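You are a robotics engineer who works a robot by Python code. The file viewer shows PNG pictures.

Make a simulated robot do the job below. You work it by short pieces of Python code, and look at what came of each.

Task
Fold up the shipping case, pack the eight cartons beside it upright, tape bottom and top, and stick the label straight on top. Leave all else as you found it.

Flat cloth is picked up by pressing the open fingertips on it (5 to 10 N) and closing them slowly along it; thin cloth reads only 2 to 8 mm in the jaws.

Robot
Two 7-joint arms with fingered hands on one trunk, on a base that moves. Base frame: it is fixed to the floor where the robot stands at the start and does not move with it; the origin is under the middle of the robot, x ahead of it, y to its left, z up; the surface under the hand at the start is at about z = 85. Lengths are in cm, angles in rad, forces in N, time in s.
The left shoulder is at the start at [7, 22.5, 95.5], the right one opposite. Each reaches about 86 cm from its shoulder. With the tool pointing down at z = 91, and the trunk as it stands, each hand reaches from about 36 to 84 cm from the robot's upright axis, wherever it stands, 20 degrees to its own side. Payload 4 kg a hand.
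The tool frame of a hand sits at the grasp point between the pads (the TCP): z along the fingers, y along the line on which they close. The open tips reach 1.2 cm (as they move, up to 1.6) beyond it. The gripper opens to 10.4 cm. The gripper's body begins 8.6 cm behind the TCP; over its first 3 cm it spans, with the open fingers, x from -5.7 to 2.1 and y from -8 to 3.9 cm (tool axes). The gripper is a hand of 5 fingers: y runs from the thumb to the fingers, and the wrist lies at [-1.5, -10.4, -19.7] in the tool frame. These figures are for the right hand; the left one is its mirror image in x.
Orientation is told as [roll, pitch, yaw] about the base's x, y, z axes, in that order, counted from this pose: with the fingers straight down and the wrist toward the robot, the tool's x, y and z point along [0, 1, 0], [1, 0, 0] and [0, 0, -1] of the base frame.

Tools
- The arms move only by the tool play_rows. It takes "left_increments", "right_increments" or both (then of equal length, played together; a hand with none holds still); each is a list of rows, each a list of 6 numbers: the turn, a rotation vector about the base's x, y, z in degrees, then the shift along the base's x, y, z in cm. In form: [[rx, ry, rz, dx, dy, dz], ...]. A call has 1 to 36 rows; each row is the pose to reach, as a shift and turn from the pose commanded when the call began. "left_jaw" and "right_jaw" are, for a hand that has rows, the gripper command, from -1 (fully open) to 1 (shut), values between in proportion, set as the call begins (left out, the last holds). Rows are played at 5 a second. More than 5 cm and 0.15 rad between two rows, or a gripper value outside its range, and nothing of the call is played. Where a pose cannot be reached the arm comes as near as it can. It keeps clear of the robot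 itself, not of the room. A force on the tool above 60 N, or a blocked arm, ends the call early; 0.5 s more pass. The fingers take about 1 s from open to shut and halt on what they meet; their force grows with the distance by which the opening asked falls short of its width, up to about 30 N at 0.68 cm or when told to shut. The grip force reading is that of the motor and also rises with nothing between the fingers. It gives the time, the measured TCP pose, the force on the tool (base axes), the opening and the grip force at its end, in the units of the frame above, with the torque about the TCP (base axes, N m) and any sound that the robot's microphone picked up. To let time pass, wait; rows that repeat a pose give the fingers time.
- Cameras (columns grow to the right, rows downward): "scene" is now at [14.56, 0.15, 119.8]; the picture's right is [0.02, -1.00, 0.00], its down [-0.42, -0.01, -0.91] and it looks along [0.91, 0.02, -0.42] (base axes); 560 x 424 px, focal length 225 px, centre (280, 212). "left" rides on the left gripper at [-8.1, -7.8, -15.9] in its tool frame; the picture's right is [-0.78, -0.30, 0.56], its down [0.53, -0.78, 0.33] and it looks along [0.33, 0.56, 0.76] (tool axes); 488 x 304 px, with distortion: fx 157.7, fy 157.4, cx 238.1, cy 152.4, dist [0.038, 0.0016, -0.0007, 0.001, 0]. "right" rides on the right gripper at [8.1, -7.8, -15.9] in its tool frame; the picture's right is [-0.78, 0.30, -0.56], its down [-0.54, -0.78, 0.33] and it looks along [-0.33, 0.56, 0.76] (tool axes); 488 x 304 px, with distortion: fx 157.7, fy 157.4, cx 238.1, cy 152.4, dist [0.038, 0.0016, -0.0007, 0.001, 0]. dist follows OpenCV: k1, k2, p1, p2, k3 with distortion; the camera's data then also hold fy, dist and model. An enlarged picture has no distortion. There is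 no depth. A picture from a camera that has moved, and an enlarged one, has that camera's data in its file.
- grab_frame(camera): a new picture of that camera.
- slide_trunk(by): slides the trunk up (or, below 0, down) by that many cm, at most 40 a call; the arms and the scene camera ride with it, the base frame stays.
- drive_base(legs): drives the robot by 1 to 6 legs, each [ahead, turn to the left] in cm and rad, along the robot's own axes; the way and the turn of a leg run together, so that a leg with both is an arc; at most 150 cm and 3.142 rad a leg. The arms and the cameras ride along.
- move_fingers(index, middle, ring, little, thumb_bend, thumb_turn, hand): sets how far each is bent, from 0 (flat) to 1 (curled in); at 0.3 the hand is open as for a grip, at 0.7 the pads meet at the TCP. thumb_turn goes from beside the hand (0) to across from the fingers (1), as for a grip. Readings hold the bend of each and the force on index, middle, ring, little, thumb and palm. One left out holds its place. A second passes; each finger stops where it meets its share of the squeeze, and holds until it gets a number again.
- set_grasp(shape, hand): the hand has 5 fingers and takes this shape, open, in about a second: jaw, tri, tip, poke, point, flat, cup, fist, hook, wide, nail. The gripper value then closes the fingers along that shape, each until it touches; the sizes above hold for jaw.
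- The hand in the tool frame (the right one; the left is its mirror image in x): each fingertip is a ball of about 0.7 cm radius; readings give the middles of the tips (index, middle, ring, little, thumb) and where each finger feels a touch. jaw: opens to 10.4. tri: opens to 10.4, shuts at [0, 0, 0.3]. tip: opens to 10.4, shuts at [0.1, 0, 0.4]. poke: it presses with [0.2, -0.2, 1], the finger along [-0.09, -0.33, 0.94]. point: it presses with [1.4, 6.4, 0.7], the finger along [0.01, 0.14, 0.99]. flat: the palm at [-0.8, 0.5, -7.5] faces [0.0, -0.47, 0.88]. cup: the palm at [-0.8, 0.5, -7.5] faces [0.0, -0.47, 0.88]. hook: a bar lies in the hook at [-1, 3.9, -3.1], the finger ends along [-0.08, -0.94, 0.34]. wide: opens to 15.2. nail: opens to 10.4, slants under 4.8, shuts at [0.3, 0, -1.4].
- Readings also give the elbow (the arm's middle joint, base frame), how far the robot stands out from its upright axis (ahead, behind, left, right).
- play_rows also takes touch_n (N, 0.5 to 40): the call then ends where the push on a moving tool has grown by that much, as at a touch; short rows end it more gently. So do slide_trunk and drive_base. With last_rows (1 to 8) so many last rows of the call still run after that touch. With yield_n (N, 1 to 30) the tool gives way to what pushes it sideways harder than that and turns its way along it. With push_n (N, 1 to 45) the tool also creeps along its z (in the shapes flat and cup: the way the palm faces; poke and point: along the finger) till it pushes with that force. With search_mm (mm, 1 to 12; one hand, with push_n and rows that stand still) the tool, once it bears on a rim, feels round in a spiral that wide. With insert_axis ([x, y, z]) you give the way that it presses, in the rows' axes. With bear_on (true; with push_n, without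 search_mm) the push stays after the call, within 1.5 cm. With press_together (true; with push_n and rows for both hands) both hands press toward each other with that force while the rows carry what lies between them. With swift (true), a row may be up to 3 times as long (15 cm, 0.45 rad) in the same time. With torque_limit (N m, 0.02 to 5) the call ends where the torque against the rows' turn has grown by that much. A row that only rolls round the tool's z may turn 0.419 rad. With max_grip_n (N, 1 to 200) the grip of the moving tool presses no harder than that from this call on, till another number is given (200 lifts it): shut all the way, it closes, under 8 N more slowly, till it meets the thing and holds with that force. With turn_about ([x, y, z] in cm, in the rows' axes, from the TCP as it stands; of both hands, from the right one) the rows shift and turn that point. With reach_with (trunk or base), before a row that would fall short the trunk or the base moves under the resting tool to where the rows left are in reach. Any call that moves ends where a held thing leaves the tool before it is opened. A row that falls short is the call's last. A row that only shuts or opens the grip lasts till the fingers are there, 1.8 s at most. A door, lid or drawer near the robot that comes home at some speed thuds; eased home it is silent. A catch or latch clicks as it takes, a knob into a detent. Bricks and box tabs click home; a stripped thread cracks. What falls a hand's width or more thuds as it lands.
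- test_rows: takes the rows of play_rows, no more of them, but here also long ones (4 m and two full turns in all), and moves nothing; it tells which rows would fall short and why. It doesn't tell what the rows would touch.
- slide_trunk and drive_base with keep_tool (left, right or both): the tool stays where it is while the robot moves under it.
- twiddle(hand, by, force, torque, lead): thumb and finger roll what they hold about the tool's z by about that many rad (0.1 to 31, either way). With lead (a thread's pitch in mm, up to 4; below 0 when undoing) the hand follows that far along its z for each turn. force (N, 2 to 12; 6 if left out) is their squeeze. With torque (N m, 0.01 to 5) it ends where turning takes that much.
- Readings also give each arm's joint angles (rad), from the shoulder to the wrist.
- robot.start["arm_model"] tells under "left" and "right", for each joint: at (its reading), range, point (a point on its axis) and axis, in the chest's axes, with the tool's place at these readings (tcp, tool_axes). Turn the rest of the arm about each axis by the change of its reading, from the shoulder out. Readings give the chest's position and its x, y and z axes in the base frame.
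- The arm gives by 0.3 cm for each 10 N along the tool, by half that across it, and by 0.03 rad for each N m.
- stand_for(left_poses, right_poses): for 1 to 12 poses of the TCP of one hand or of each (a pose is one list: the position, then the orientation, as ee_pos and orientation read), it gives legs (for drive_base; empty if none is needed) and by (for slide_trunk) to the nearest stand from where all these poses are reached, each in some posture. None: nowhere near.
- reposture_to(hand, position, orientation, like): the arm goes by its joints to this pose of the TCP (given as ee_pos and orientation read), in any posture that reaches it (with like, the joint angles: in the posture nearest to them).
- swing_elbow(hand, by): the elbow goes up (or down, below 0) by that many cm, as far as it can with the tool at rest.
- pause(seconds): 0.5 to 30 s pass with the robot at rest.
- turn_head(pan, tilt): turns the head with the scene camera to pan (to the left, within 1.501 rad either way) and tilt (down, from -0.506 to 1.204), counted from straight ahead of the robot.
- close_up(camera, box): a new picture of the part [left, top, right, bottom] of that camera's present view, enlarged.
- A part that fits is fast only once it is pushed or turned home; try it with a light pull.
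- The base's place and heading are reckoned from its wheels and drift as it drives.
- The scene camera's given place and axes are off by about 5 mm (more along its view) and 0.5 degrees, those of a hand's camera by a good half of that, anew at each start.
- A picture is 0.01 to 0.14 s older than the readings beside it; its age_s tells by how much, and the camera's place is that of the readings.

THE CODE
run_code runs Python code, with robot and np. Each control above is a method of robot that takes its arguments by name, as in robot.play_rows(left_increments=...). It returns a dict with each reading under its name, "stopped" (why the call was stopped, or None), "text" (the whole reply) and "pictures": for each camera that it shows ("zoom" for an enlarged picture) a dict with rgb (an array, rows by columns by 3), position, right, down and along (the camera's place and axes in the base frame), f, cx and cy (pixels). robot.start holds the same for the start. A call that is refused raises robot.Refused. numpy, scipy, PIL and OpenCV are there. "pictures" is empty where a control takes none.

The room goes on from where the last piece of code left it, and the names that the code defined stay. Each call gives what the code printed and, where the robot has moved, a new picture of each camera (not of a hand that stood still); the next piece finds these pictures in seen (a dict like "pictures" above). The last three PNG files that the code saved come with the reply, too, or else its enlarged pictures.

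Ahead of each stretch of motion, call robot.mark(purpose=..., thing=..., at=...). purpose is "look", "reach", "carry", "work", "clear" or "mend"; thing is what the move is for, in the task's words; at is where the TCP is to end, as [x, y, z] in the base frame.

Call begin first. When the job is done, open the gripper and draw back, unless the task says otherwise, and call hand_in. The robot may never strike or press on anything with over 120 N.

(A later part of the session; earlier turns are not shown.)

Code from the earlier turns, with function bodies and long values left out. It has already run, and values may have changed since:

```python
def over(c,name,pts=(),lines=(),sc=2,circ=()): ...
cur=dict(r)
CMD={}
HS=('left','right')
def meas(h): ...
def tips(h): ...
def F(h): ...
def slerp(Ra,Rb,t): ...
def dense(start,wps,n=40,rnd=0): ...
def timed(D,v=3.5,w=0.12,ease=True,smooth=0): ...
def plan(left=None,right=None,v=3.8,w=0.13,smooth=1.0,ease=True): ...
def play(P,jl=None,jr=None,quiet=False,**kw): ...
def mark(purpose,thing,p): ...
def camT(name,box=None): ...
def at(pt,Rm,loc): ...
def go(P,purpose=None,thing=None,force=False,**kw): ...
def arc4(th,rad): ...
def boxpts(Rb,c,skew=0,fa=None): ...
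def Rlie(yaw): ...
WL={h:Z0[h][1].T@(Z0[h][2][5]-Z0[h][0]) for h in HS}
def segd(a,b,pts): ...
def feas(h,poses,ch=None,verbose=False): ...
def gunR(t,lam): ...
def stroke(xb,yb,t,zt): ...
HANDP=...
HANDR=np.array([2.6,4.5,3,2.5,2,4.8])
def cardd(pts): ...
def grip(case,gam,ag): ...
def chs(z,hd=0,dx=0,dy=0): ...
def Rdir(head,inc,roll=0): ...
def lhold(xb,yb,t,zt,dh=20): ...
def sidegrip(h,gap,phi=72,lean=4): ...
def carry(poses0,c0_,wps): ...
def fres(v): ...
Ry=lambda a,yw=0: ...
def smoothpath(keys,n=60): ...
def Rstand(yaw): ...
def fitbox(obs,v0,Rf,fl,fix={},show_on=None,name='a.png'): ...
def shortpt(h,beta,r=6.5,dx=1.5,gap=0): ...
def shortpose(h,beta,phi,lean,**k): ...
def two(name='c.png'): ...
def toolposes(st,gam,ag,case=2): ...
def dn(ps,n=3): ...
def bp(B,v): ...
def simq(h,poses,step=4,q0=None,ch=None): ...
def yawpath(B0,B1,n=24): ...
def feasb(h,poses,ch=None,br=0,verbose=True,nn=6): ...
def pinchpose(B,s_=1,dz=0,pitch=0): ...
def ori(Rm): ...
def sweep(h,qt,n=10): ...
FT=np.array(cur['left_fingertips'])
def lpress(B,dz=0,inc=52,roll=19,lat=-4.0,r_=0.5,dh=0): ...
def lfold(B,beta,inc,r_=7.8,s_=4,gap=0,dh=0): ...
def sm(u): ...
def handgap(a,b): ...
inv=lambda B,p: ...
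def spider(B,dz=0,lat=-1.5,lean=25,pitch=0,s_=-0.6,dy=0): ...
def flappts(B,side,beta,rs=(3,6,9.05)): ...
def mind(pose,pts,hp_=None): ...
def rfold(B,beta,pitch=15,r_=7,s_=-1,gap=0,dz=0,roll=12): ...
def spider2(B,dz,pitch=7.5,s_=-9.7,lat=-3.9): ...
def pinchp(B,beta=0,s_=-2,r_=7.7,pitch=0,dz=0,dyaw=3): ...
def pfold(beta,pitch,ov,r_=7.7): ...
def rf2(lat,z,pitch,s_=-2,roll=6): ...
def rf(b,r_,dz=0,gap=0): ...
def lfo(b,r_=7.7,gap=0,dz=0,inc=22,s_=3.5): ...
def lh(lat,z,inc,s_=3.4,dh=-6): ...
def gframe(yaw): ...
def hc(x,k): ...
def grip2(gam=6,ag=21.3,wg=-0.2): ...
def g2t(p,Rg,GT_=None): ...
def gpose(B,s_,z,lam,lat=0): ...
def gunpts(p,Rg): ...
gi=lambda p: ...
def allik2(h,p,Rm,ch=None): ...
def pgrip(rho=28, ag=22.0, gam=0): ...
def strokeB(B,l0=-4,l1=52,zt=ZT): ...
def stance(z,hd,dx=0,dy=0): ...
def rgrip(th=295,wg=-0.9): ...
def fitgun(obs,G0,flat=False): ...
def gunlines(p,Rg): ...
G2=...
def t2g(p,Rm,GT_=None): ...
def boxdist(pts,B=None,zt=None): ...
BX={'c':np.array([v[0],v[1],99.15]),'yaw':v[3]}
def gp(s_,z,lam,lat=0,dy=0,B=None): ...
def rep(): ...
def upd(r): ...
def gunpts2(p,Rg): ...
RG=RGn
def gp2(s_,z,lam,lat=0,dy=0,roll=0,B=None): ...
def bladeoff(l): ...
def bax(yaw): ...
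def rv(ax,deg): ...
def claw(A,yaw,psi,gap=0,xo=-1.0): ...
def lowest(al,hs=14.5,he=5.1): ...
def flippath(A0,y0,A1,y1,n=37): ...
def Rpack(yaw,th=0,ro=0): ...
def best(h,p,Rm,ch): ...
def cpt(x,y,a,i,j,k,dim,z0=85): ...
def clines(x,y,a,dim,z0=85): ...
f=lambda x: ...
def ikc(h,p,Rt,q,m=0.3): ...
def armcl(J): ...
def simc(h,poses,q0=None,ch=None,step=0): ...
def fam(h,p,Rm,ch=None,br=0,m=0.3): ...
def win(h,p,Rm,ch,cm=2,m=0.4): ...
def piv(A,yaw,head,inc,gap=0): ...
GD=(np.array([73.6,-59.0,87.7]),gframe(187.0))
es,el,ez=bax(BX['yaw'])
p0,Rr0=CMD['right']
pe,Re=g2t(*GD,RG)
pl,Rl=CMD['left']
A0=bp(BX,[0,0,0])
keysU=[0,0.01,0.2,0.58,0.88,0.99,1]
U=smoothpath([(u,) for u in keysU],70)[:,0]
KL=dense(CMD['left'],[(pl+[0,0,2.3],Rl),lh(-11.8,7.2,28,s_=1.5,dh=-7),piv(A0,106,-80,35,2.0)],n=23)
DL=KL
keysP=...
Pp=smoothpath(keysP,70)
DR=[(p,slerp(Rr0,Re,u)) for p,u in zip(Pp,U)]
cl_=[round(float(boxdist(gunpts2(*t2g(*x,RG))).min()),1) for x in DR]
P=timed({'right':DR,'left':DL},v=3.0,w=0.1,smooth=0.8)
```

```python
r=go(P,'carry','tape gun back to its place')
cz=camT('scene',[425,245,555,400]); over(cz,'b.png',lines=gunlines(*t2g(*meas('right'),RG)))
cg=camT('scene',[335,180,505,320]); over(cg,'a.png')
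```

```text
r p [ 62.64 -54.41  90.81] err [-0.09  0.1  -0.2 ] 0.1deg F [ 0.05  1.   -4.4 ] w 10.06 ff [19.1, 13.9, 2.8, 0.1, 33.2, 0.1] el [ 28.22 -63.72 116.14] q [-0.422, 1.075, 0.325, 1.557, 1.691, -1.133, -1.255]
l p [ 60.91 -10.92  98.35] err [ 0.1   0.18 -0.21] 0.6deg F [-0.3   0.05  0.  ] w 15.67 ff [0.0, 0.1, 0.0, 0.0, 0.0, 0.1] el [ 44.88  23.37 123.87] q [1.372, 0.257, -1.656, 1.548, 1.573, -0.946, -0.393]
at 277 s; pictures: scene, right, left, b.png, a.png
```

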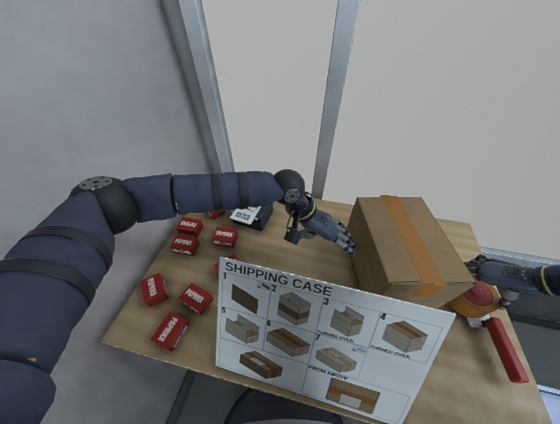

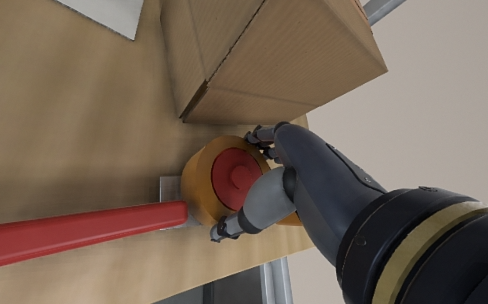

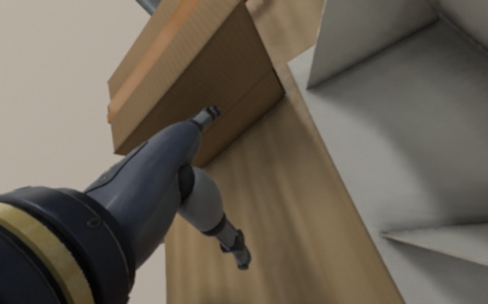

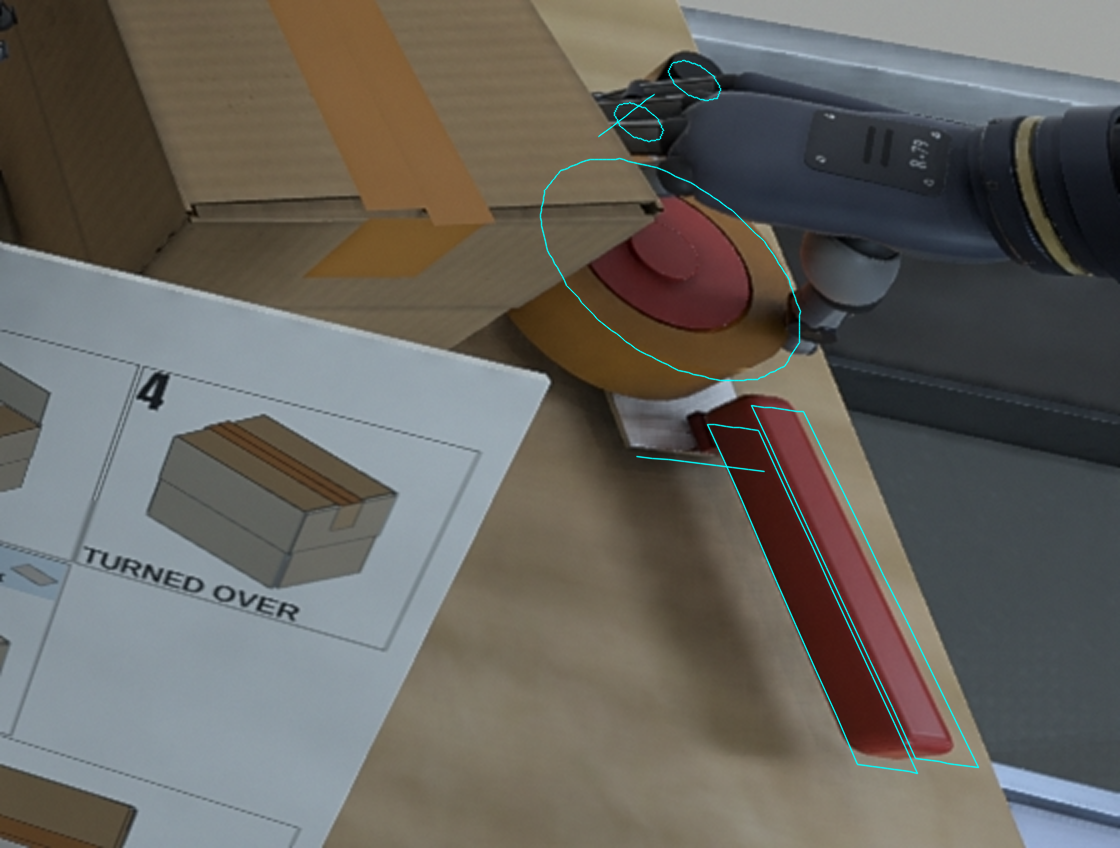

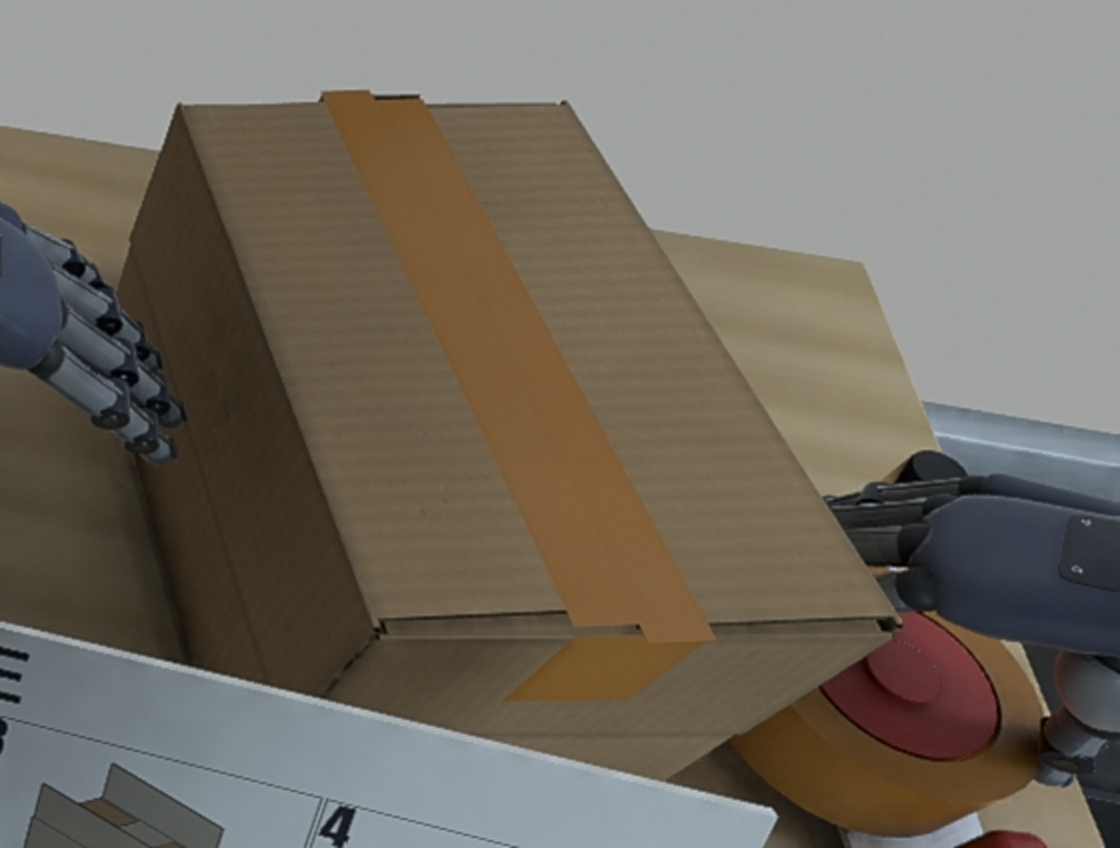

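```python
p,Rm=CMD['right']
P={'right':[(p+[0,0,-0.45*i],Rm) for i in range(1,7)]}
mark('carry','tape gun back to its place',P['right'][-1][0])
r=play(P,touch_n=4.0); print(cur['right_torque'])
```

```text
STOP stopped in row 5 (right hand): the force on the tool changed by as much as was asked; the commanded pose now lies on the row's line, as far along as the tool got
r p [ 62.57 -54.44  89.45] err [0. 0. 0.] 0.0deg F [-0.02  0.51 -3.7 ] w 10.06 ff [19.5, 13.9, 2.8, 0.1, 33.4, 0.0] el [ 28.38 -63.52 115.62] q [-0.403, 1.068, 0.281, 1.529, 1.695, -1.11, -1.283]
[0.06, 0.0, 0.0]
at 279 s; pictures: scene, right
```

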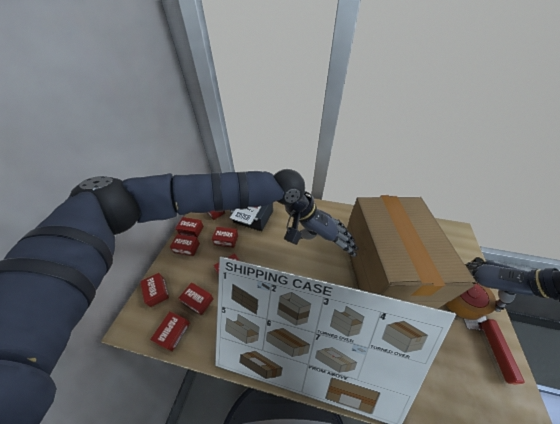

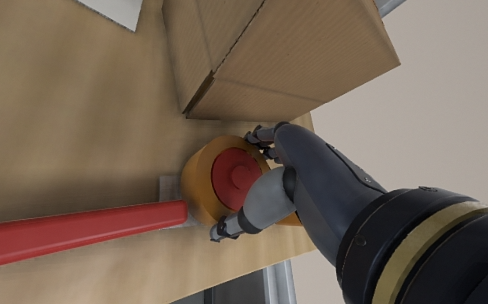

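```python
p,Rm=CMD['right']
r=play({'right':[(p+[0,0,-0.25],Rm),(p+[0,0,-0.4],Rm)]})
p,Rm=CMD['right']
mark('clear','tape gun',p+[0,0,3.5])
r=play({'right':[(p,Rm)]*3+[(p+[0,0,d],Rm) for d in (0.6,1.8,3.5)]},jr=-0.68)
cg=camT('scene',[335,180,505,320]); cr=camT('right'); cl=camT('left')
v,Pn=fitbox([(('y-',1,-1,'w'),cg,180,103),(('y+',1,-1,'w'),cg,566,101),(('y-',1,1,'w'),cg,374,629),(('y+',1,1,'w'),cg,899,624),(('y-',-1,-1,'w'),cg,130,243)],[67,-33,99.15,106,2.4,0,0],Rstand,[],fix={2:99.15,5:0,6:0},show_on=cg)
cz=camT('scene',[425,245,555,400]); over(cz,'b.png',lines=gunlines(*GD))
```

```text
r p [ 62.75 -54.38  89.35] err [0.18 0.06 0.3 ] 0.3deg F [-1.06 -0.34  5.5 ] w 10.06 ff [19.2, 13.5, 2.7, 0.0, 34.8, 0.1] el [ 28.67 -63.77 115.67] q [-0.394, 1.066, 0.274, 1.522, 1.693, -1.107, -1.286]
r p [ 62.77 -54.36  92.43] err [ 0.2   0.08 -0.12] 0.1deg F [-1.03 -0.15  0.6 ] w 12.72 ff [0.0, 0.0, 0.1, 0.1, 0.2, 0.1] el [ 28.23 -63.94 116.94] q [-0.447, 1.1, 0.363, 1.581, 1.705, -1.147, -1.229]
fit [ 67.54 -32.89  99.15 106.18   1.7    0.     0.  ] res 1.5
at 283 s; pictures: scene, right, a.png, b.png
```

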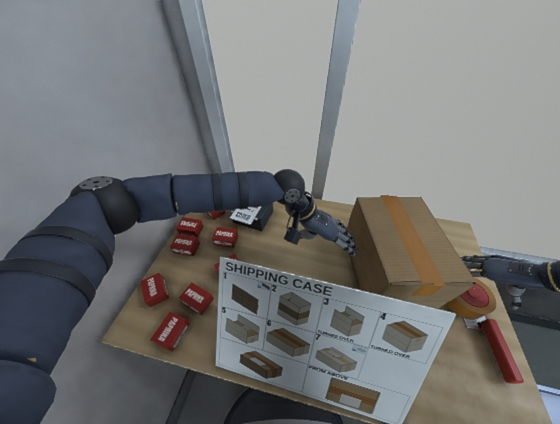

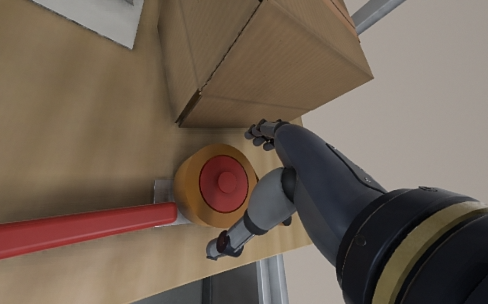

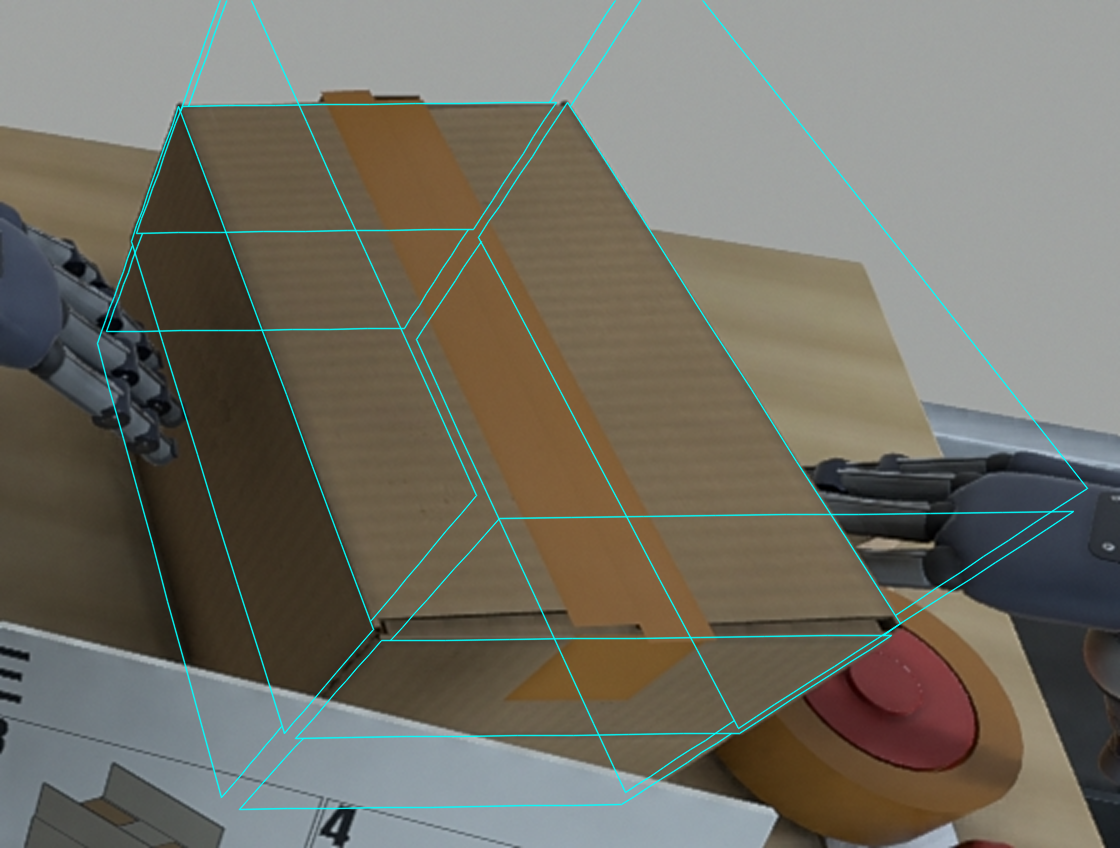

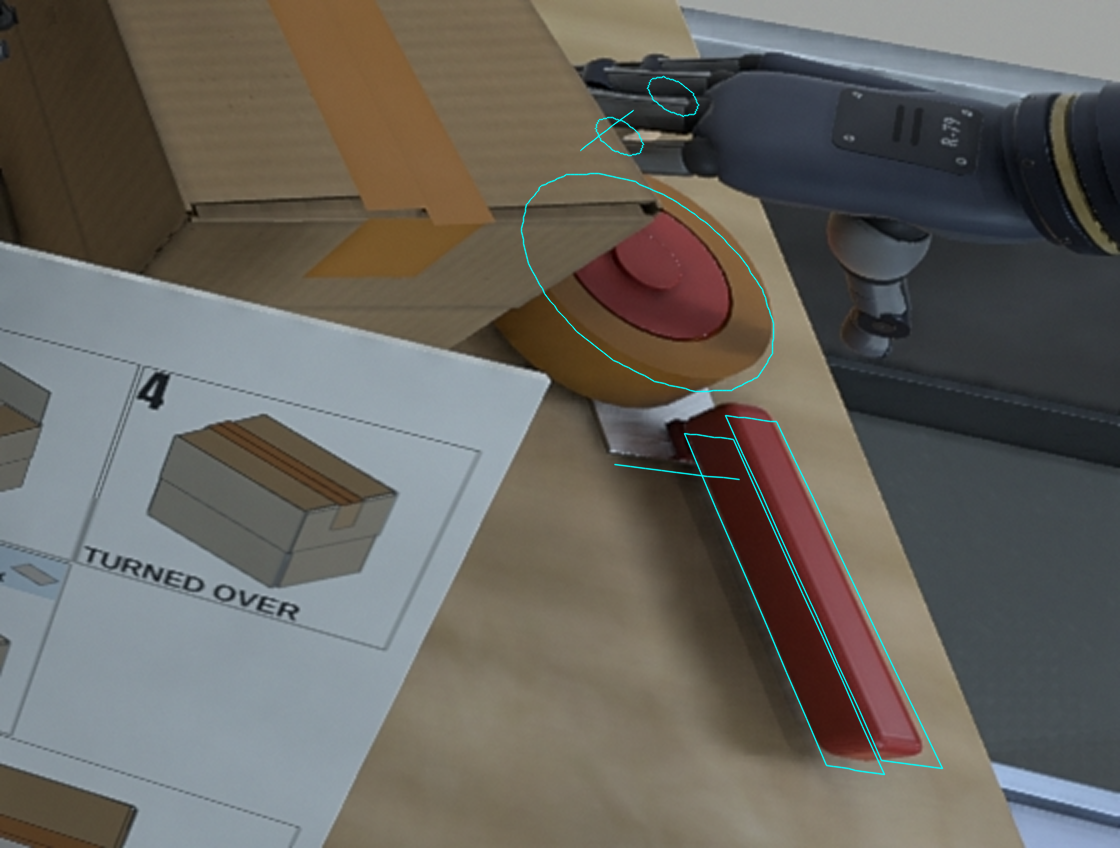

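```python
BX={'c':np.array([67.54,-32.89,99.15]),'yaw':106.2}
def rclaw(A,yaw,psi,gap=0):
    es,el,ez=bax(yaw); p=np.radians(psi); y=-(np.cos(p)*es+np.sin(p)*ez); Rm=np.array([np.cross(y,-el),y,-el]).T
    return (np.array(A)+el*(9.35+1.5+gap)+0.2*Rm[:,0],Rm)
def low2(al):
    a=np.radians(al); return 13.4*abs(np.sin(a))+(12.7*np.cos(a) if al<90 else -6.95*np.cos(a))
def stepp(A0,y0,A1,y1,zk,ak,n=41):
    zk=smoothpath([(z,) for z in zk],n)[:,0]; ak=smoothpath([(a,) for a in ak],n)[:,0]; out=[]
    for i in range(n):
        u=sm(np.clip((i/(n-1)-0.08)/0.8,0,1)); A=np.array(A0,float)+(np.array(A1)-A0)*u; A[2]=zk[i]; out.append((A,y0+(y1-y0)*u,ak[i],u))
    return out
A0=bp(BX,[0,0,-1.5]); A1=np.array([71.5,-21,98.35]); A2=np.array([76.5,-7,91.95])
S1=stepp(A0,106.2,A1,95,[A0[2],101.5,104.3,105.1,103.9,101.4,98.5],[0,5,22,46,70,86,90])
S2=stepp(A1,95,A2,80,[98.35,100.6,101.8,101.0,98.6,95.0,92.1],[0,5,22,46,70,86,90])
print([round(float(A[2]-85-low2(a)),1) for A,y,a,u in S1[::3]]); print([round(float(A[2]-85-low2(a+90)),1) for A,y,a,u in S2[::3]])
PS0=12
pre=rclaw(A0,106.2,PS0,1.8); p,Rm=CMD['right']
ap=dense(CMD['right'],[((66,-54,97.5),slerp(Rm,pre[1],0.35)),((70.5,-49.5,98.5),slerp(Rm,pre[1],0.8)),pre],n=15)
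q,o=simc('right',ap,step=15)
q,o=simc('right',[rclaw(A,y,PS0+a) for A,y,a,u in S1],q,step=14)
q,o=simc('right',[rclaw(A1,95,PS0+a,1.2) for a in np.linspace(90,0,20)],q,step=10)
q,o=simc('right',[rclaw(A,y,PS0+a) for A,y,a,u in S2],q,step=14)
q,o=simc('left',[piv(A,y,-80+4*u,35) for A,y,a,u in S1],step=14)
q,o=simc('left',[piv(A,y,-76+8*u,35+5*u) for A,y,a,u in S2],q,step=14); print(o)
```

```text
[-0.0, 1.5, 2.5, 3.0, 2.7, 2.2, 1.7, 1.6, 1.7, 2.0, 2.3, 2.2, 1.5, 0.5]
[-0.1, 1.0, 1.6, 1.8, 1.8, 1.6, 1.5, 1.8, 2.2, 2.5, 2.6, 2.2, 1.4, 0.5]
r 14 e0.0 el [ 35.85 -62.35 116.77] wr [ 65.78 -69.81 113.03] card 17.6 wall 96.6 hand 27.3 [ 0.1   1.13  0.01  1.11  1.98 -1.49 -0.96]
r 29 e0.0 el [ 43.41 -56.54 114.02] wr [ 68.93 -71.35 104.31] card 12.4 wall 94.0 hand 30.5 [ 0.53  0.91 -0.2   0.53  2.14 -1.7  -0.52]
r 44 e0.0 el [ 40.19 -55.73 110.28] wr [ 66.7  -67.25  98.87] card 12.2 wall 91.6 hand 28.6 [ 0.33  0.84 -0.11  0.69  2.33 -1.54 -0.19]
r 45 e0.0 el [ 39.91 -55.68 110.03] wr [ 66.5  -66.91  98.55] card 12.3 wall 91.2 hand 28.5 [ 0.31  0.83 -0.1   0.71  2.34 -1.52 -0.17]
r 13 e0.0 el [ 35.93 -61.06 114.47] wr [ 66.46 -62.17 108.83] card 16.7 wall 87.4 hand 24.0 [ 0.11  1.05 -0.12  1.26  2.35 -1.2   0.44]
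r 27 e0.0 el [ 41.68 -59.84 117.39] wr [ 71.93 -53.6  114.04] card 15.3 wall 79.9 hand 24.0 [ 0.52  1.09 -0.56  1.33  2.09 -1.33  1.49]
r 40 e0.0 el [ 44.95 -56.02 115.06] wr [ 75.06 -51.38 108.99] card 12.1 wall 77.9 hand 25.2 [ 0.64  0.93 -0.69  1.11  2.04 -1.5   1.68]
r 9 e0.0 el [ 38.32 -59.65 113.88] wr [ 67.85 -53.21 106.68] card 15.3 wall 79.3 hand 23.4 [ 0.26  1.02 -0.42  1.37  2.12 -1.    1.04]
r 19 e0.0 el [ 33.48 -54.53 105.87] wr [ 63.82 -53.57  99.26] card 13.4 wall 79.5 hand 23.6 [ 0.03  0.72 -0.01  1.32  2.26 -0.94  0.05]
r 13 e0.0 el [ 35.26 -59.27 111.47] wr [ 64.03 -48.7  106.4 ] card 14.8 wall 75.0 hand 19.2 [ 0.08  0.96 -0.27  1.59  2.13 -0.65  0.72]
r 27 e0.0 el [ 43.66 -56.26 113.92] wr [ 69.12 -39.25 108.67] card 11.7 wall 66.2 hand 20.4 [ 0.57  0.93 -0.81  1.53  1.84 -0.81  1.91]
r 40 e0.0 el [ 45.77 -51.51 110.98] wr [ 72.08 -37.27 102.59] card 8.2 wall 63.6 hand 24.4 [ 0.61  0.76 -0.86  1.25  1.94 -0.97  1.98]
l 13 e0.0 el [ 45.09  23.52 126.54] wr [ 62.9   -1.85 124.48] card 11.1 wall 14.0 hand 8.8 [ 1.44  0.26 -1.59  1.51  1.66 -1.02 -0.42]
l 27 e0.0 el [ 43.24  26.85 126.14] wr [ 65.71   5.49 124.06] card 12.9 wall 10.7 hand 10.6 [ 1.42  0.38 -1.56  1.43  1.73 -1.06 -0.6 ]
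l 40 e0.0 el [ 42.67  26.83 123.44] wr [ 66.47   7.42 118.75] card 10.8 wall 10.7 hand 8.9 [ 1.34  0.38 -1.58  1.35  1.71 -1.   -0.7 ]
l 13 e0.0 el [ 42.44  27.89 125.41] wr [ 67.71  10.07 122.41] card 13.9 wall 9.6 hand 11.5 [ 1.4   0.42 -1.55  1.32  1.75 -1.08 -0.71]
l 27 e0.0 el [ 42.41  27.65 124.54] wr [ 71.26  17.05 120.02] card 15.8 wall 9.8 hand 14.9 [ 1.37  0.41 -1.54  1.05  1.79 -1.13 -0.9 ]
l 40 e0.0 el [ 42.89  25.52 121.53] wr [ 72.26  18.84 113.92] card 13.5 wall 12.0 hand 16.1 [ 1.28  0.34 -1.54  0.85  1.79 -1.08 -1.04]
(10.7, 9.3, 8.9, 0.0)
at 283 s; pictures: none, as the robot has not moved
```

```python
p,Rm=CMD['right']; w0=p+Rm@WL['right']; w1=pre[0]+pre[1]@WL['right']
ap=[]
for u in np.linspace(0,1,50):
    Ru=slerp(Rm,pre[1],u); w=w0+(w1-w0)*u+np.array([0,-1.6,3.0])*np.sin(np.pi*u); ap.append(at(w,Ru,WL['right']))
def casedist(pts,B):
    q=np.array([inv(B,x) for x in pts]); d=np.c_[np.abs(q[:,0])-13.35,np.abs(q[:,1])-9.35,q[:,2]-5.4]
    return np.linalg.norm(np.maximum(d,0),axis=1)
for i in range(0,50,5):
    u=min(1,i/20); ft=np.array(cur['right_fingertips'])*(1-u)+u*np.array([[0.6,4.2,0.8],[-1.1,4.2,0.8],[-2.8,4.3,0.4],[-4.3,4.3,-1.2],[0,-4.2,0.7]])
    tp=ft@ap[i][1].T+ap[i][0]; print(i,'wall %.1f'%(casedist(tp,BX).min()-0.7),'low %.1f'%(tp[:,2].min()-0.7),'wr',ap[i][0]+ap[i][1]@WL['right'])
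print(simc('right',ap)[1])
```

```text
0 wall 3.5 low 92.1 wr [ 58.84 -63.62 112.61]
5 wall 3.0 low 92.3 wr [ 59.62 -64.46 112.12]
10 wall 2.5 low 92.5 wr [ 60.41 -65.24 111.53]
15 wall 1.9 low 92.9 wr [ 61.19 -65.93 110.77]
20 wall 1.2 low 93.2 wr [ 61.97 -66.49 109.75]
25 wall 0.6 low 93.7 wr [ 62.75 -66.89 108.44]
30 wall 0.2 low 93.8 wr [ 63.53 -67.13 106.82]
35 wall 0.1 low 93.6 wr [ 64.31 -67.21 104.92]
40 wall 0.4 low 93.2 wr [ 65.09 -67.17 102.77]
45 wall 1.0 low 92.6 wr [ 65.87 -67.04 100.46]
(12.2, 91.2, 20.8, 0.0)
at 283 s; pictures: none, as the robot has not moved
```

```python
ap=[]
for u in np.linspace(0,1,50):
    Ru=slerp(Rm,pre[1],u); w=w0+(w1-w0)*u+np.array([-0.3,-2.9,2.5])*np.sin(np.pi*u**1.15); ap.append(at(w,Ru,WL['right']))
ft=np.array([[0.6,4.2,0.8],[-1.1,4.2,0.8],[-2.8,4.3,0.4],[-4.3,4.3,-1.2],[0,-4.2,0.7]])
print([round(float(casedist(ft@x[1].T+x[0],BX).min()-0.7),1) for x in ap[::4]],min((x[0]+x[1]@WL['right'])[1] for x in ap))
DL=dense(CMD['left'],[piv(A0,106.2,-80,35,1.6)],n=49)
P=timed({'right':ap,'left':DL},v=3,w=0.12)
r=go(P,'reach','shipping case',jr=0.08)
r=upd(robot.move_fingers(hand='left',index=0.16,ring=0.12,little=0.12,middle=0.0,thumb_turn=0.0,thumb_bend=0.0))
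for h in HS: print(h,np.array(cur[h+'_fingertips']),np.array([inv(BX,t) for t in tips(h)]))
```

```text
[5.7, 4.7, 3.9, 3.2, 2.7, 2.2, 1.8, 1.5, 1.3, 1.2, 1.2, 1.3, 1.7] -68.48263198418715
r p [ 71.31 -44.99  97.71] err [ 0.21  0.03 -0.14] 0.3deg F [0.43 0.84 0.  ] w 7.05 ff [0.0, 0.1, 0.0, 0.0, 0.0, 0.0] el [ 39.86 -55.13 109.56] q [0.314, 0.81, -0.047, 0.707, 2.29, -1.539, -0.157]
l p [ 61.42 -11.    96.96] err [ 0.06  0.18 -0.1 ] 0.5deg F [-0.28  0.14  0.8 ] w 15.67 ff [0.0, 0.1, 0.0, 0.0, 0.0, 0.0] el [ 44.93  22.87 122.91] q [1.344, 0.241, -1.662, 1.506, 1.567, -0.934, -0.422]
left [[-0.94  7.74 -0.72]
 [ 1.17 10.6  -1.85]
 [ 3.19  8.35 -1.09]
 [ 4.93  6.97 -2.78]
 [-1.81 -7.86 -0.82]] [[  1.53 -15.11  -2.46]
 [ -0.24 -11.92  -1.71]
 [ -2.5  -14.01  -2.18]
 [ -4.36 -14.96  -0.34]
 [  0.69 -30.57  -0.37]]
right [[ 0.62  4.21  0.38]
 [-1.07  4.28  0.34]
 [-2.64  4.18 -0.01]
 [-4.34  4.41 -1.28]
 [ 0.11 -4.3   0.31]] [[-4.46 12.3  -1.7 ]
 [-4.19 12.34 -3.37]
 [-3.77 12.69 -4.89]
 [-3.64 13.95 -6.6 ]
 [ 3.97 12.36 -0.46]]
at 288 s; pictures: scene, right, left
```

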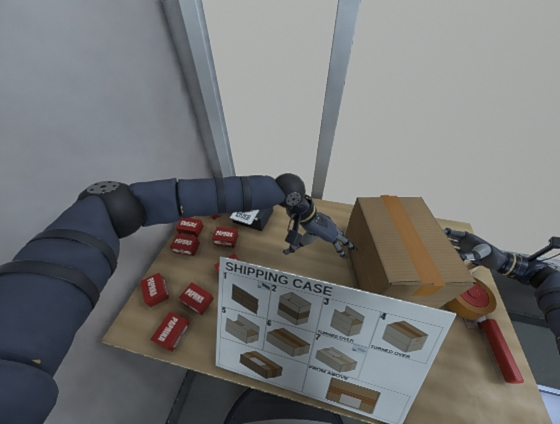

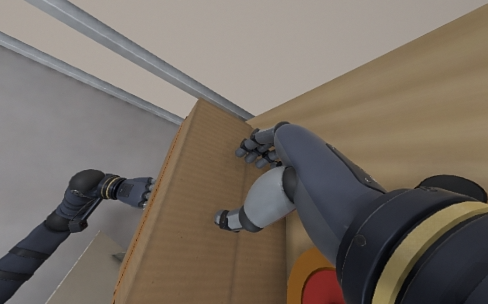

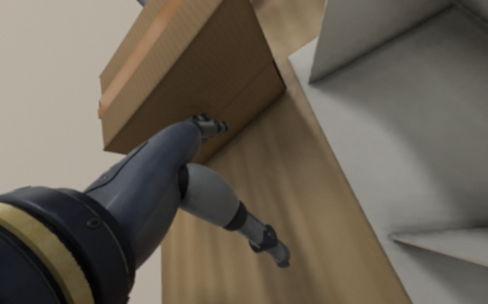

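```python
gR,gL=-0.7,-0.85
P=plan(left=[piv(A0+bax(106.2)[0]*0.2+[0,0,0.2],106.2,-80,35,gL)],right=[rclaw(A0,106.2,PS0,gR)],v=0.55,w=0.05,smooth=0)
r=go(P,'reach','shipping case')
for h in HS: print(h,np.array([inv(BX,t) for t in tips(h)]))
print(cur['left_fingertips'])
```

```text
l p [ 61.78 -13.11  97.16] err [-0.07  0.49 -0.1 ] 0.5deg F [-1.7   5.42  0.3 ] w 15.04 ff [0.0, 6.4, 0.0, 0.1, 0.0, 0.0] el [ 45.63  20.51 123.23] q [1.34, 0.178, -1.653, 1.456, 1.559, -0.939, -0.407]
r p [ 70.71 -43.05  97.86] err [ 0.3  -0.43  0.01] 0.7deg F [ 2.16 -5.69 -1.3 ] w 7.05 ff [0.0, 5.1, 0.0, 0.1, 1.1, 0.1] el [ 38.23 -55.7  108.91] q [0.218, 0.815, -0.044, 0.862, 2.334, -1.438, -0.122]
left [[  1.8  -12.99  -2.26]
 [  0.17 -10.07  -1.6 ]
 [ -2.23 -11.89  -1.98]
 [ -4.09 -12.84  -0.14]
 [  6.05 -28.22   1.92]]
right [[-4.46 10.31 -1.54]
 [-4.19 10.28 -3.21]
 [-3.77 10.7  -4.72]
 [-3.64 11.97 -6.43]
 [ 3.97 10.29 -0.31]]
[[-0.94, 7.74, -0.72], [1.0, 10.35, -1.73], [3.19, 8.35, -1.09], [4.93, 6.97, -2.78], [-6.85, -7.34, -2.98]]
at 290 s; pictures: scene, right, left
```

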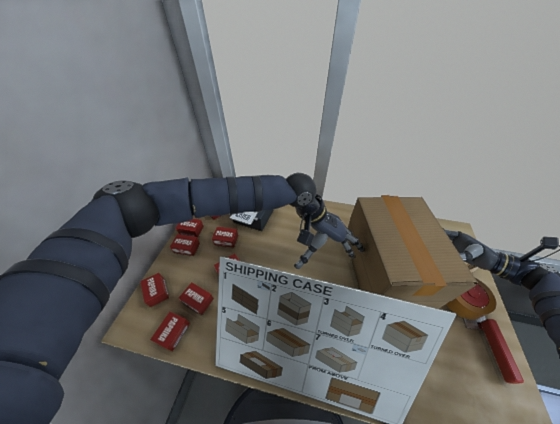

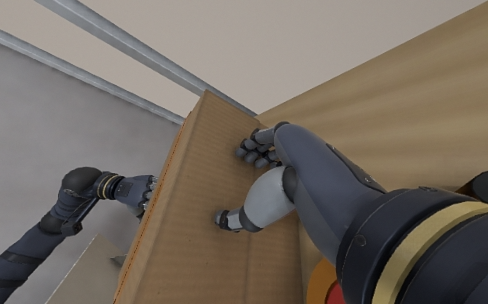

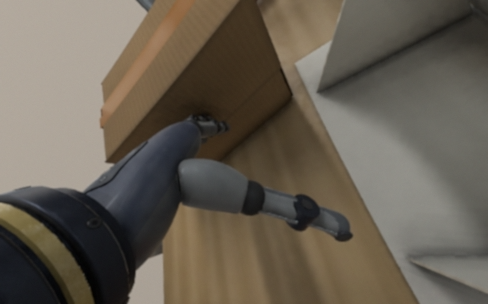

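```python
def pv(A,y,head,inc,g): return piv(np.array(A)+bax(y)[0]*0.1+[0,0,0.15],y,head,inc,g)
DL=[pv(A,y,-80+4*u,35,gL) for A,y,a,u in S1]; DR=[rclaw(A,y,PS0+a,gR) for A,y,a,u in S1]
P=timed({'right':DR,'left':DL},v=1.8,w=0.085); print(len(P['left']))
r=go(P,'carry','shipping case, turning it over')
cg=camT('scene',[270,140,500,330]); over(cg,'a.png')
```

```text
22
r p [ 72.76 -31.43  98.47] err [ 0.18 -0.33  0.01] 0.4deg F [ 0.67 -6.88 -0.5 ] w 6.75 ff [2.9, 0.1, 0.1, 0.0, 4.6, 0.1] el [ 44.45 -55.99 114.36] q [0.621, 0.925, -0.649, 1.127, 2.019, -1.497, 1.7]
l p [67.21 -0.84 98.14] err [0.27 0.72 0.08] 0.5deg F [1.05 8.84 2.6 ] w 16.19 ff [0.0, 8.3, 0.0, 0.0, 0.1, 0.0] el [ 42.61  27.13 123.26] q [1.34, 0.382, -1.567, 1.356, 1.7, -1.012, -0.677]
at 295 s; pictures: scene, right, left, a.png
```

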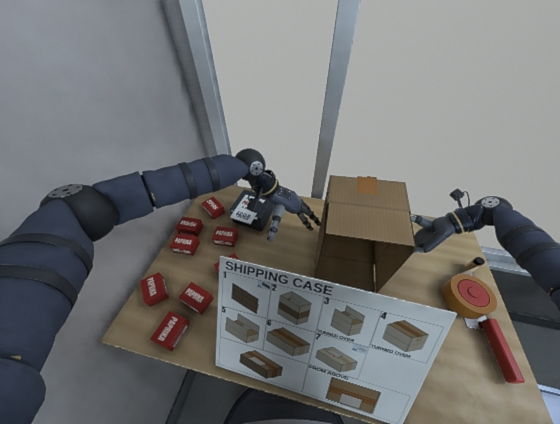

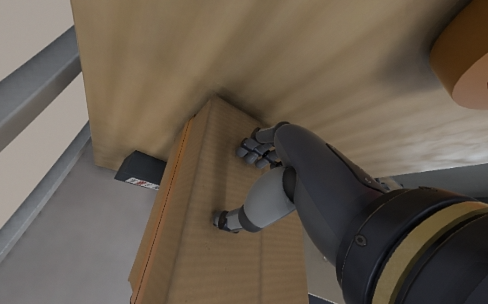

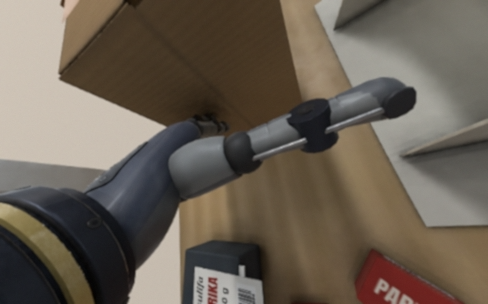

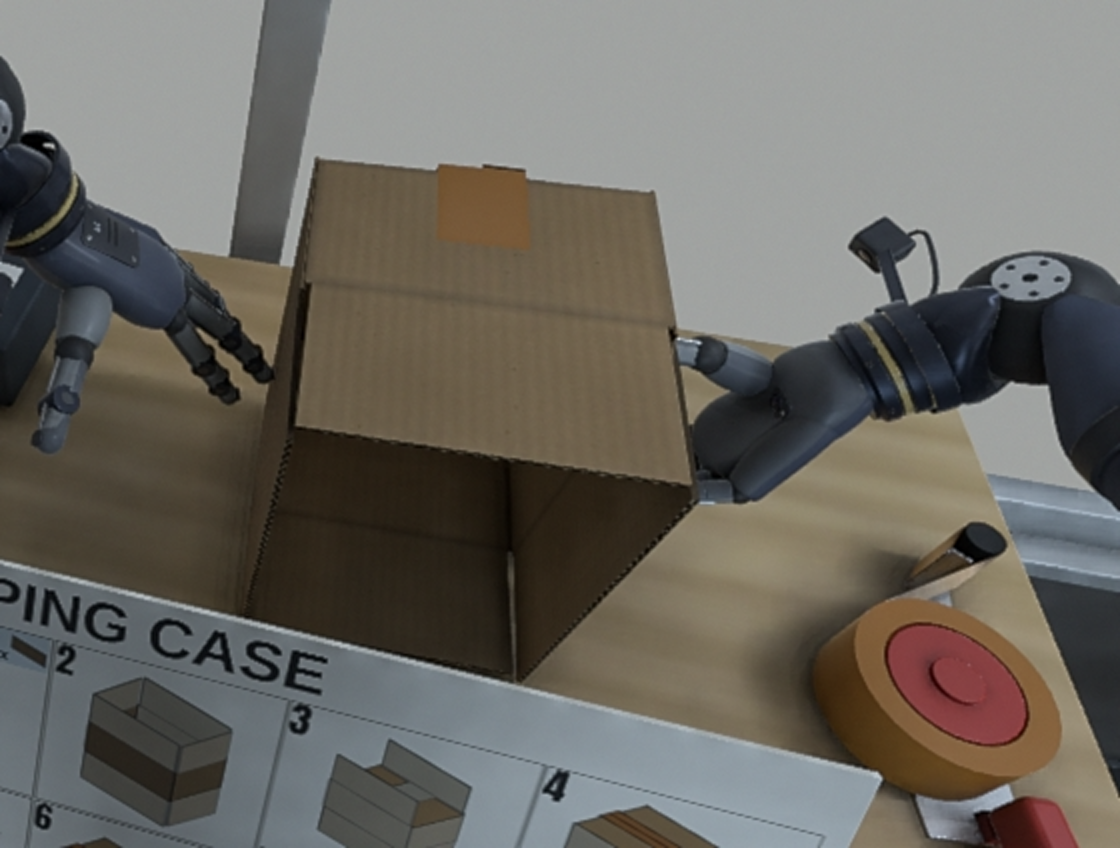

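```python
A1e=S1[-1][0]
ks=smoothpath([(90,gR,gL),(90,0.2,-0.1),(88,1.1,0.45),(70,1.5,0.5),(45,1.6,0.5),(20,1.5,0.5),(0,1.2,0.5)],60)
DR=[rclaw(A1e,95,PS0+a,g) for a,g,gl in ks]; DL=[pv(A1e,95,-76,35,gl) for a,g,gl in ks]
D0={'right':DR[:20],'left':DL[:20]}; D1={'right':DR[19:],'left':DL[19:]}
Pa=timed(D0,v=0.7,w=0.1,ease=False); Pb=timed(D1,v=3,w=0.135,ease=False)
P={h:Pa[h]+Pb[h] for h in Pa}; print(len(P['left']))
r=go(P,'reach','shipping case, second quarter turn')
cg=camT('scene',[270,140,500,330]); over(cg,'a.png')
```

```text
15
r p [ 72.73 -33.05  98.74] err [ 0.14 -0.05  0.04] 0.4deg F [ 0.28 -0.14  0.6 ] w 7.0 ff [0.1, 0.0, 0.0, 0.1, 0.0, 0.1] el [ 33.64 -54.03 105.24] q [0.031, 0.7, 0.01, 1.323, 2.238, -0.946, 0.068]
l p [66.77 -0.01 97.82] err [-0.06  0.2  -0.24] 0.6deg F [-0.02 -0.81  0.1 ] w 16.23 ff [0.2, 0.1, 0.1, 0.0, 0.0, 0.0] el [ 42.55  27.09 123.57] q [1.333, 0.396, -1.567, 1.356, 1.702, -1.023, -0.703]
at 299 s; pictures: scene, right, left, a.png
```

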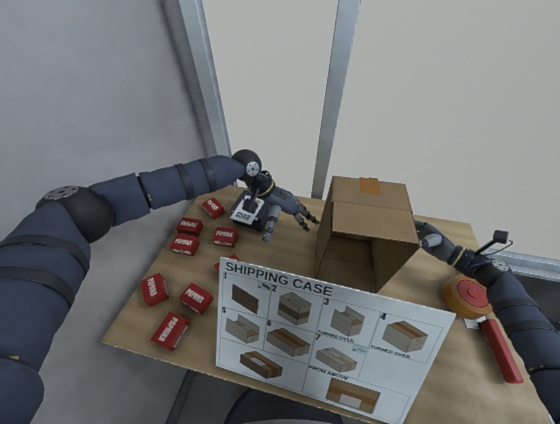

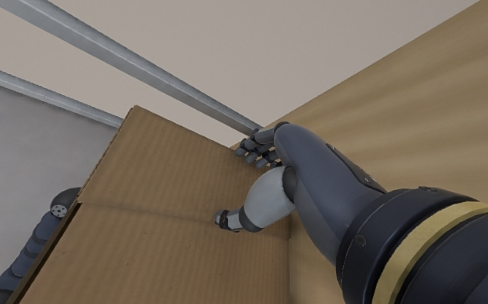

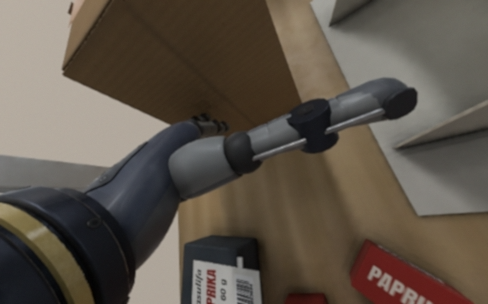

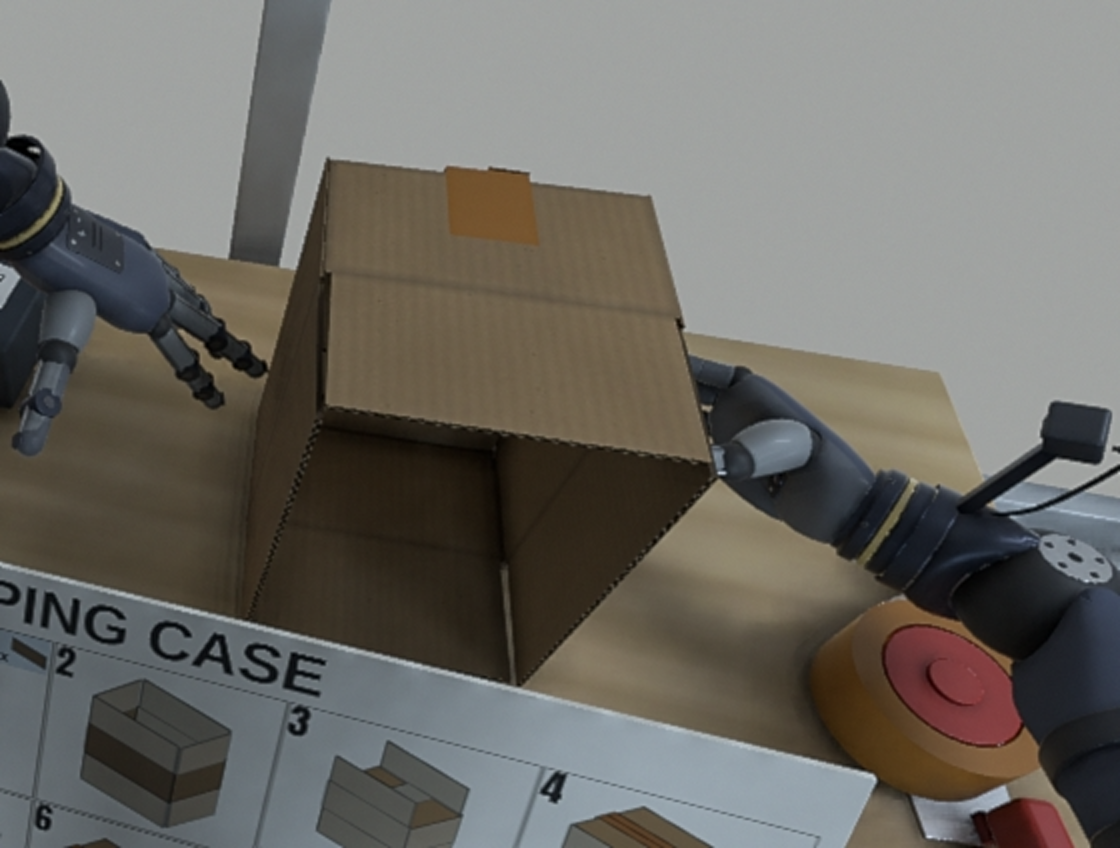

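```python
Rend=lambda yaw: rv(bax(yaw)[1],-90)@Rstand(yaw)
v,Pn=fitbox([(('y-',1,1,'w'),cg,329,158),(('y+',1,1,'w'),cg,651,196),(('y-',-1,1,'w'),cg,326,272),(('y+',-1,1,'w'),cg,684,325),(('y+',-1,1,'t'),cg,714,474),(('y+',-1,-1,'t'),cg,521,686),(('y-',-1,1,'t'),cg,320,417)],[73,-21,98.35,95,1.7,0,0],Rend,[],fix={2:98.35},show_on=cg)
es,el,ez=bax(v[3]); print('axis',v[:3]+1.5*es)
```

```text
fit [ 72.61 -21.16  98.35  93.67   1.11   2.64   0.07] res 3.5
axis [ 71.11 -21.25  98.35]
at 299 s; pictures: a.png
```

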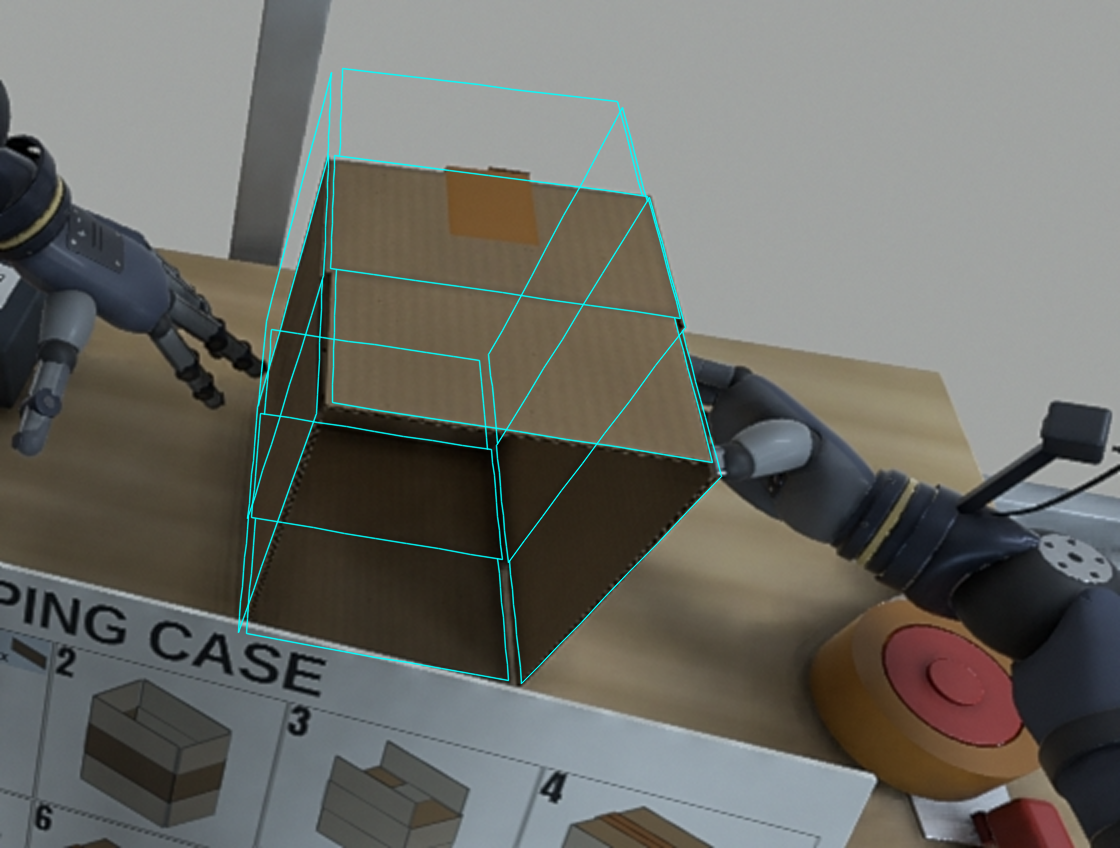

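```python
A1=np.array([71.5,-21.2,98.45]); A2=np.array([76.6,-7.2,91.6])
P=plan(left=[pv(A1,94.5,-76,35,-0.75)],right=[rclaw(A1,94.5,PS0,-0.65)],v=0.6,w=0.05,smooth=0)
r=go(P,'reach','shipping case, second quarter turn',jr=0.2)
S2=stepp(A1,94.5,A2,80,[98.45,100.7,101.9,101.0,98.5,94.8,91.65],[0,5,22,47,72,88,92])
DL=[pv(A,y,-76+8*u,35+5*u,-0.75) for A,y,a,u in S2]; DR=[rclaw(A,y,PS0+a,-0.65) for A,y,a,u in S2]
P=timed({'right':DR,'left':DL},v=1.8,w=0.085); print(len(P['left']))
if 4<F('left')[1]<11 and cur['right_finger forces'][4]>0.5:
    r=go(P,'carry','shipping case, turning it over')
cg=camT('scene',[220,130,450,320]); over(cg,'a.png')
```

```text
l p [67.12 -1.26 98.01] err [ 0.11  0.39 -0.  ] 0.3deg F [-1.11  4.01  1.7 ] w 16.24 ff [0.0, 4.9, 0.0, 0.0, 0.0, 0.1] el [ 42.97  26.41 123.34] q [1.332, 0.368, -1.564, 1.346, 1.691, -1.018, -0.682]
r p [ 72.55 -31.78  98.79] err [ 0.21 -0.41  0.14] 0.6deg F [ 1.1  -7.35  1.1 ] w 6.04 ff [4.6, 0.0, 0.0, 0.0, 1.8, 0.0] el [ 32.65 -54.05 105.21] q [0.016, 0.686, 0.003, 1.367, 2.22, -0.899, 0.084]
22
r p [ 75.02 -17.7   91.48] err [-0.   -0.42 -0.12] 0.5deg F [-0.94 -4.81 -1.2 ] w 6.08 ff [5.2, 0.1, 0.0, 0.0, 0.1, 0.0] el [ 45.89 -51.02 110.19] q [0.602, 0.726, -0.82, 1.22, 1.906, -1.011, 2.0]
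l p [73.03 12.18 92.18] err [-0.02  0.52  0.02] 0.9deg F [1.77 5.6  2.8 ] w 16.27 ff [0.1, 5.3, 0.0, 0.1, 0.1, 0.0] el [ 42.87  25.83 121.29] q [1.272, 0.342, -1.543, 0.864, 1.772, -1.073, -1.0]
at 305 s; pictures: scene, right, left, a.png
```

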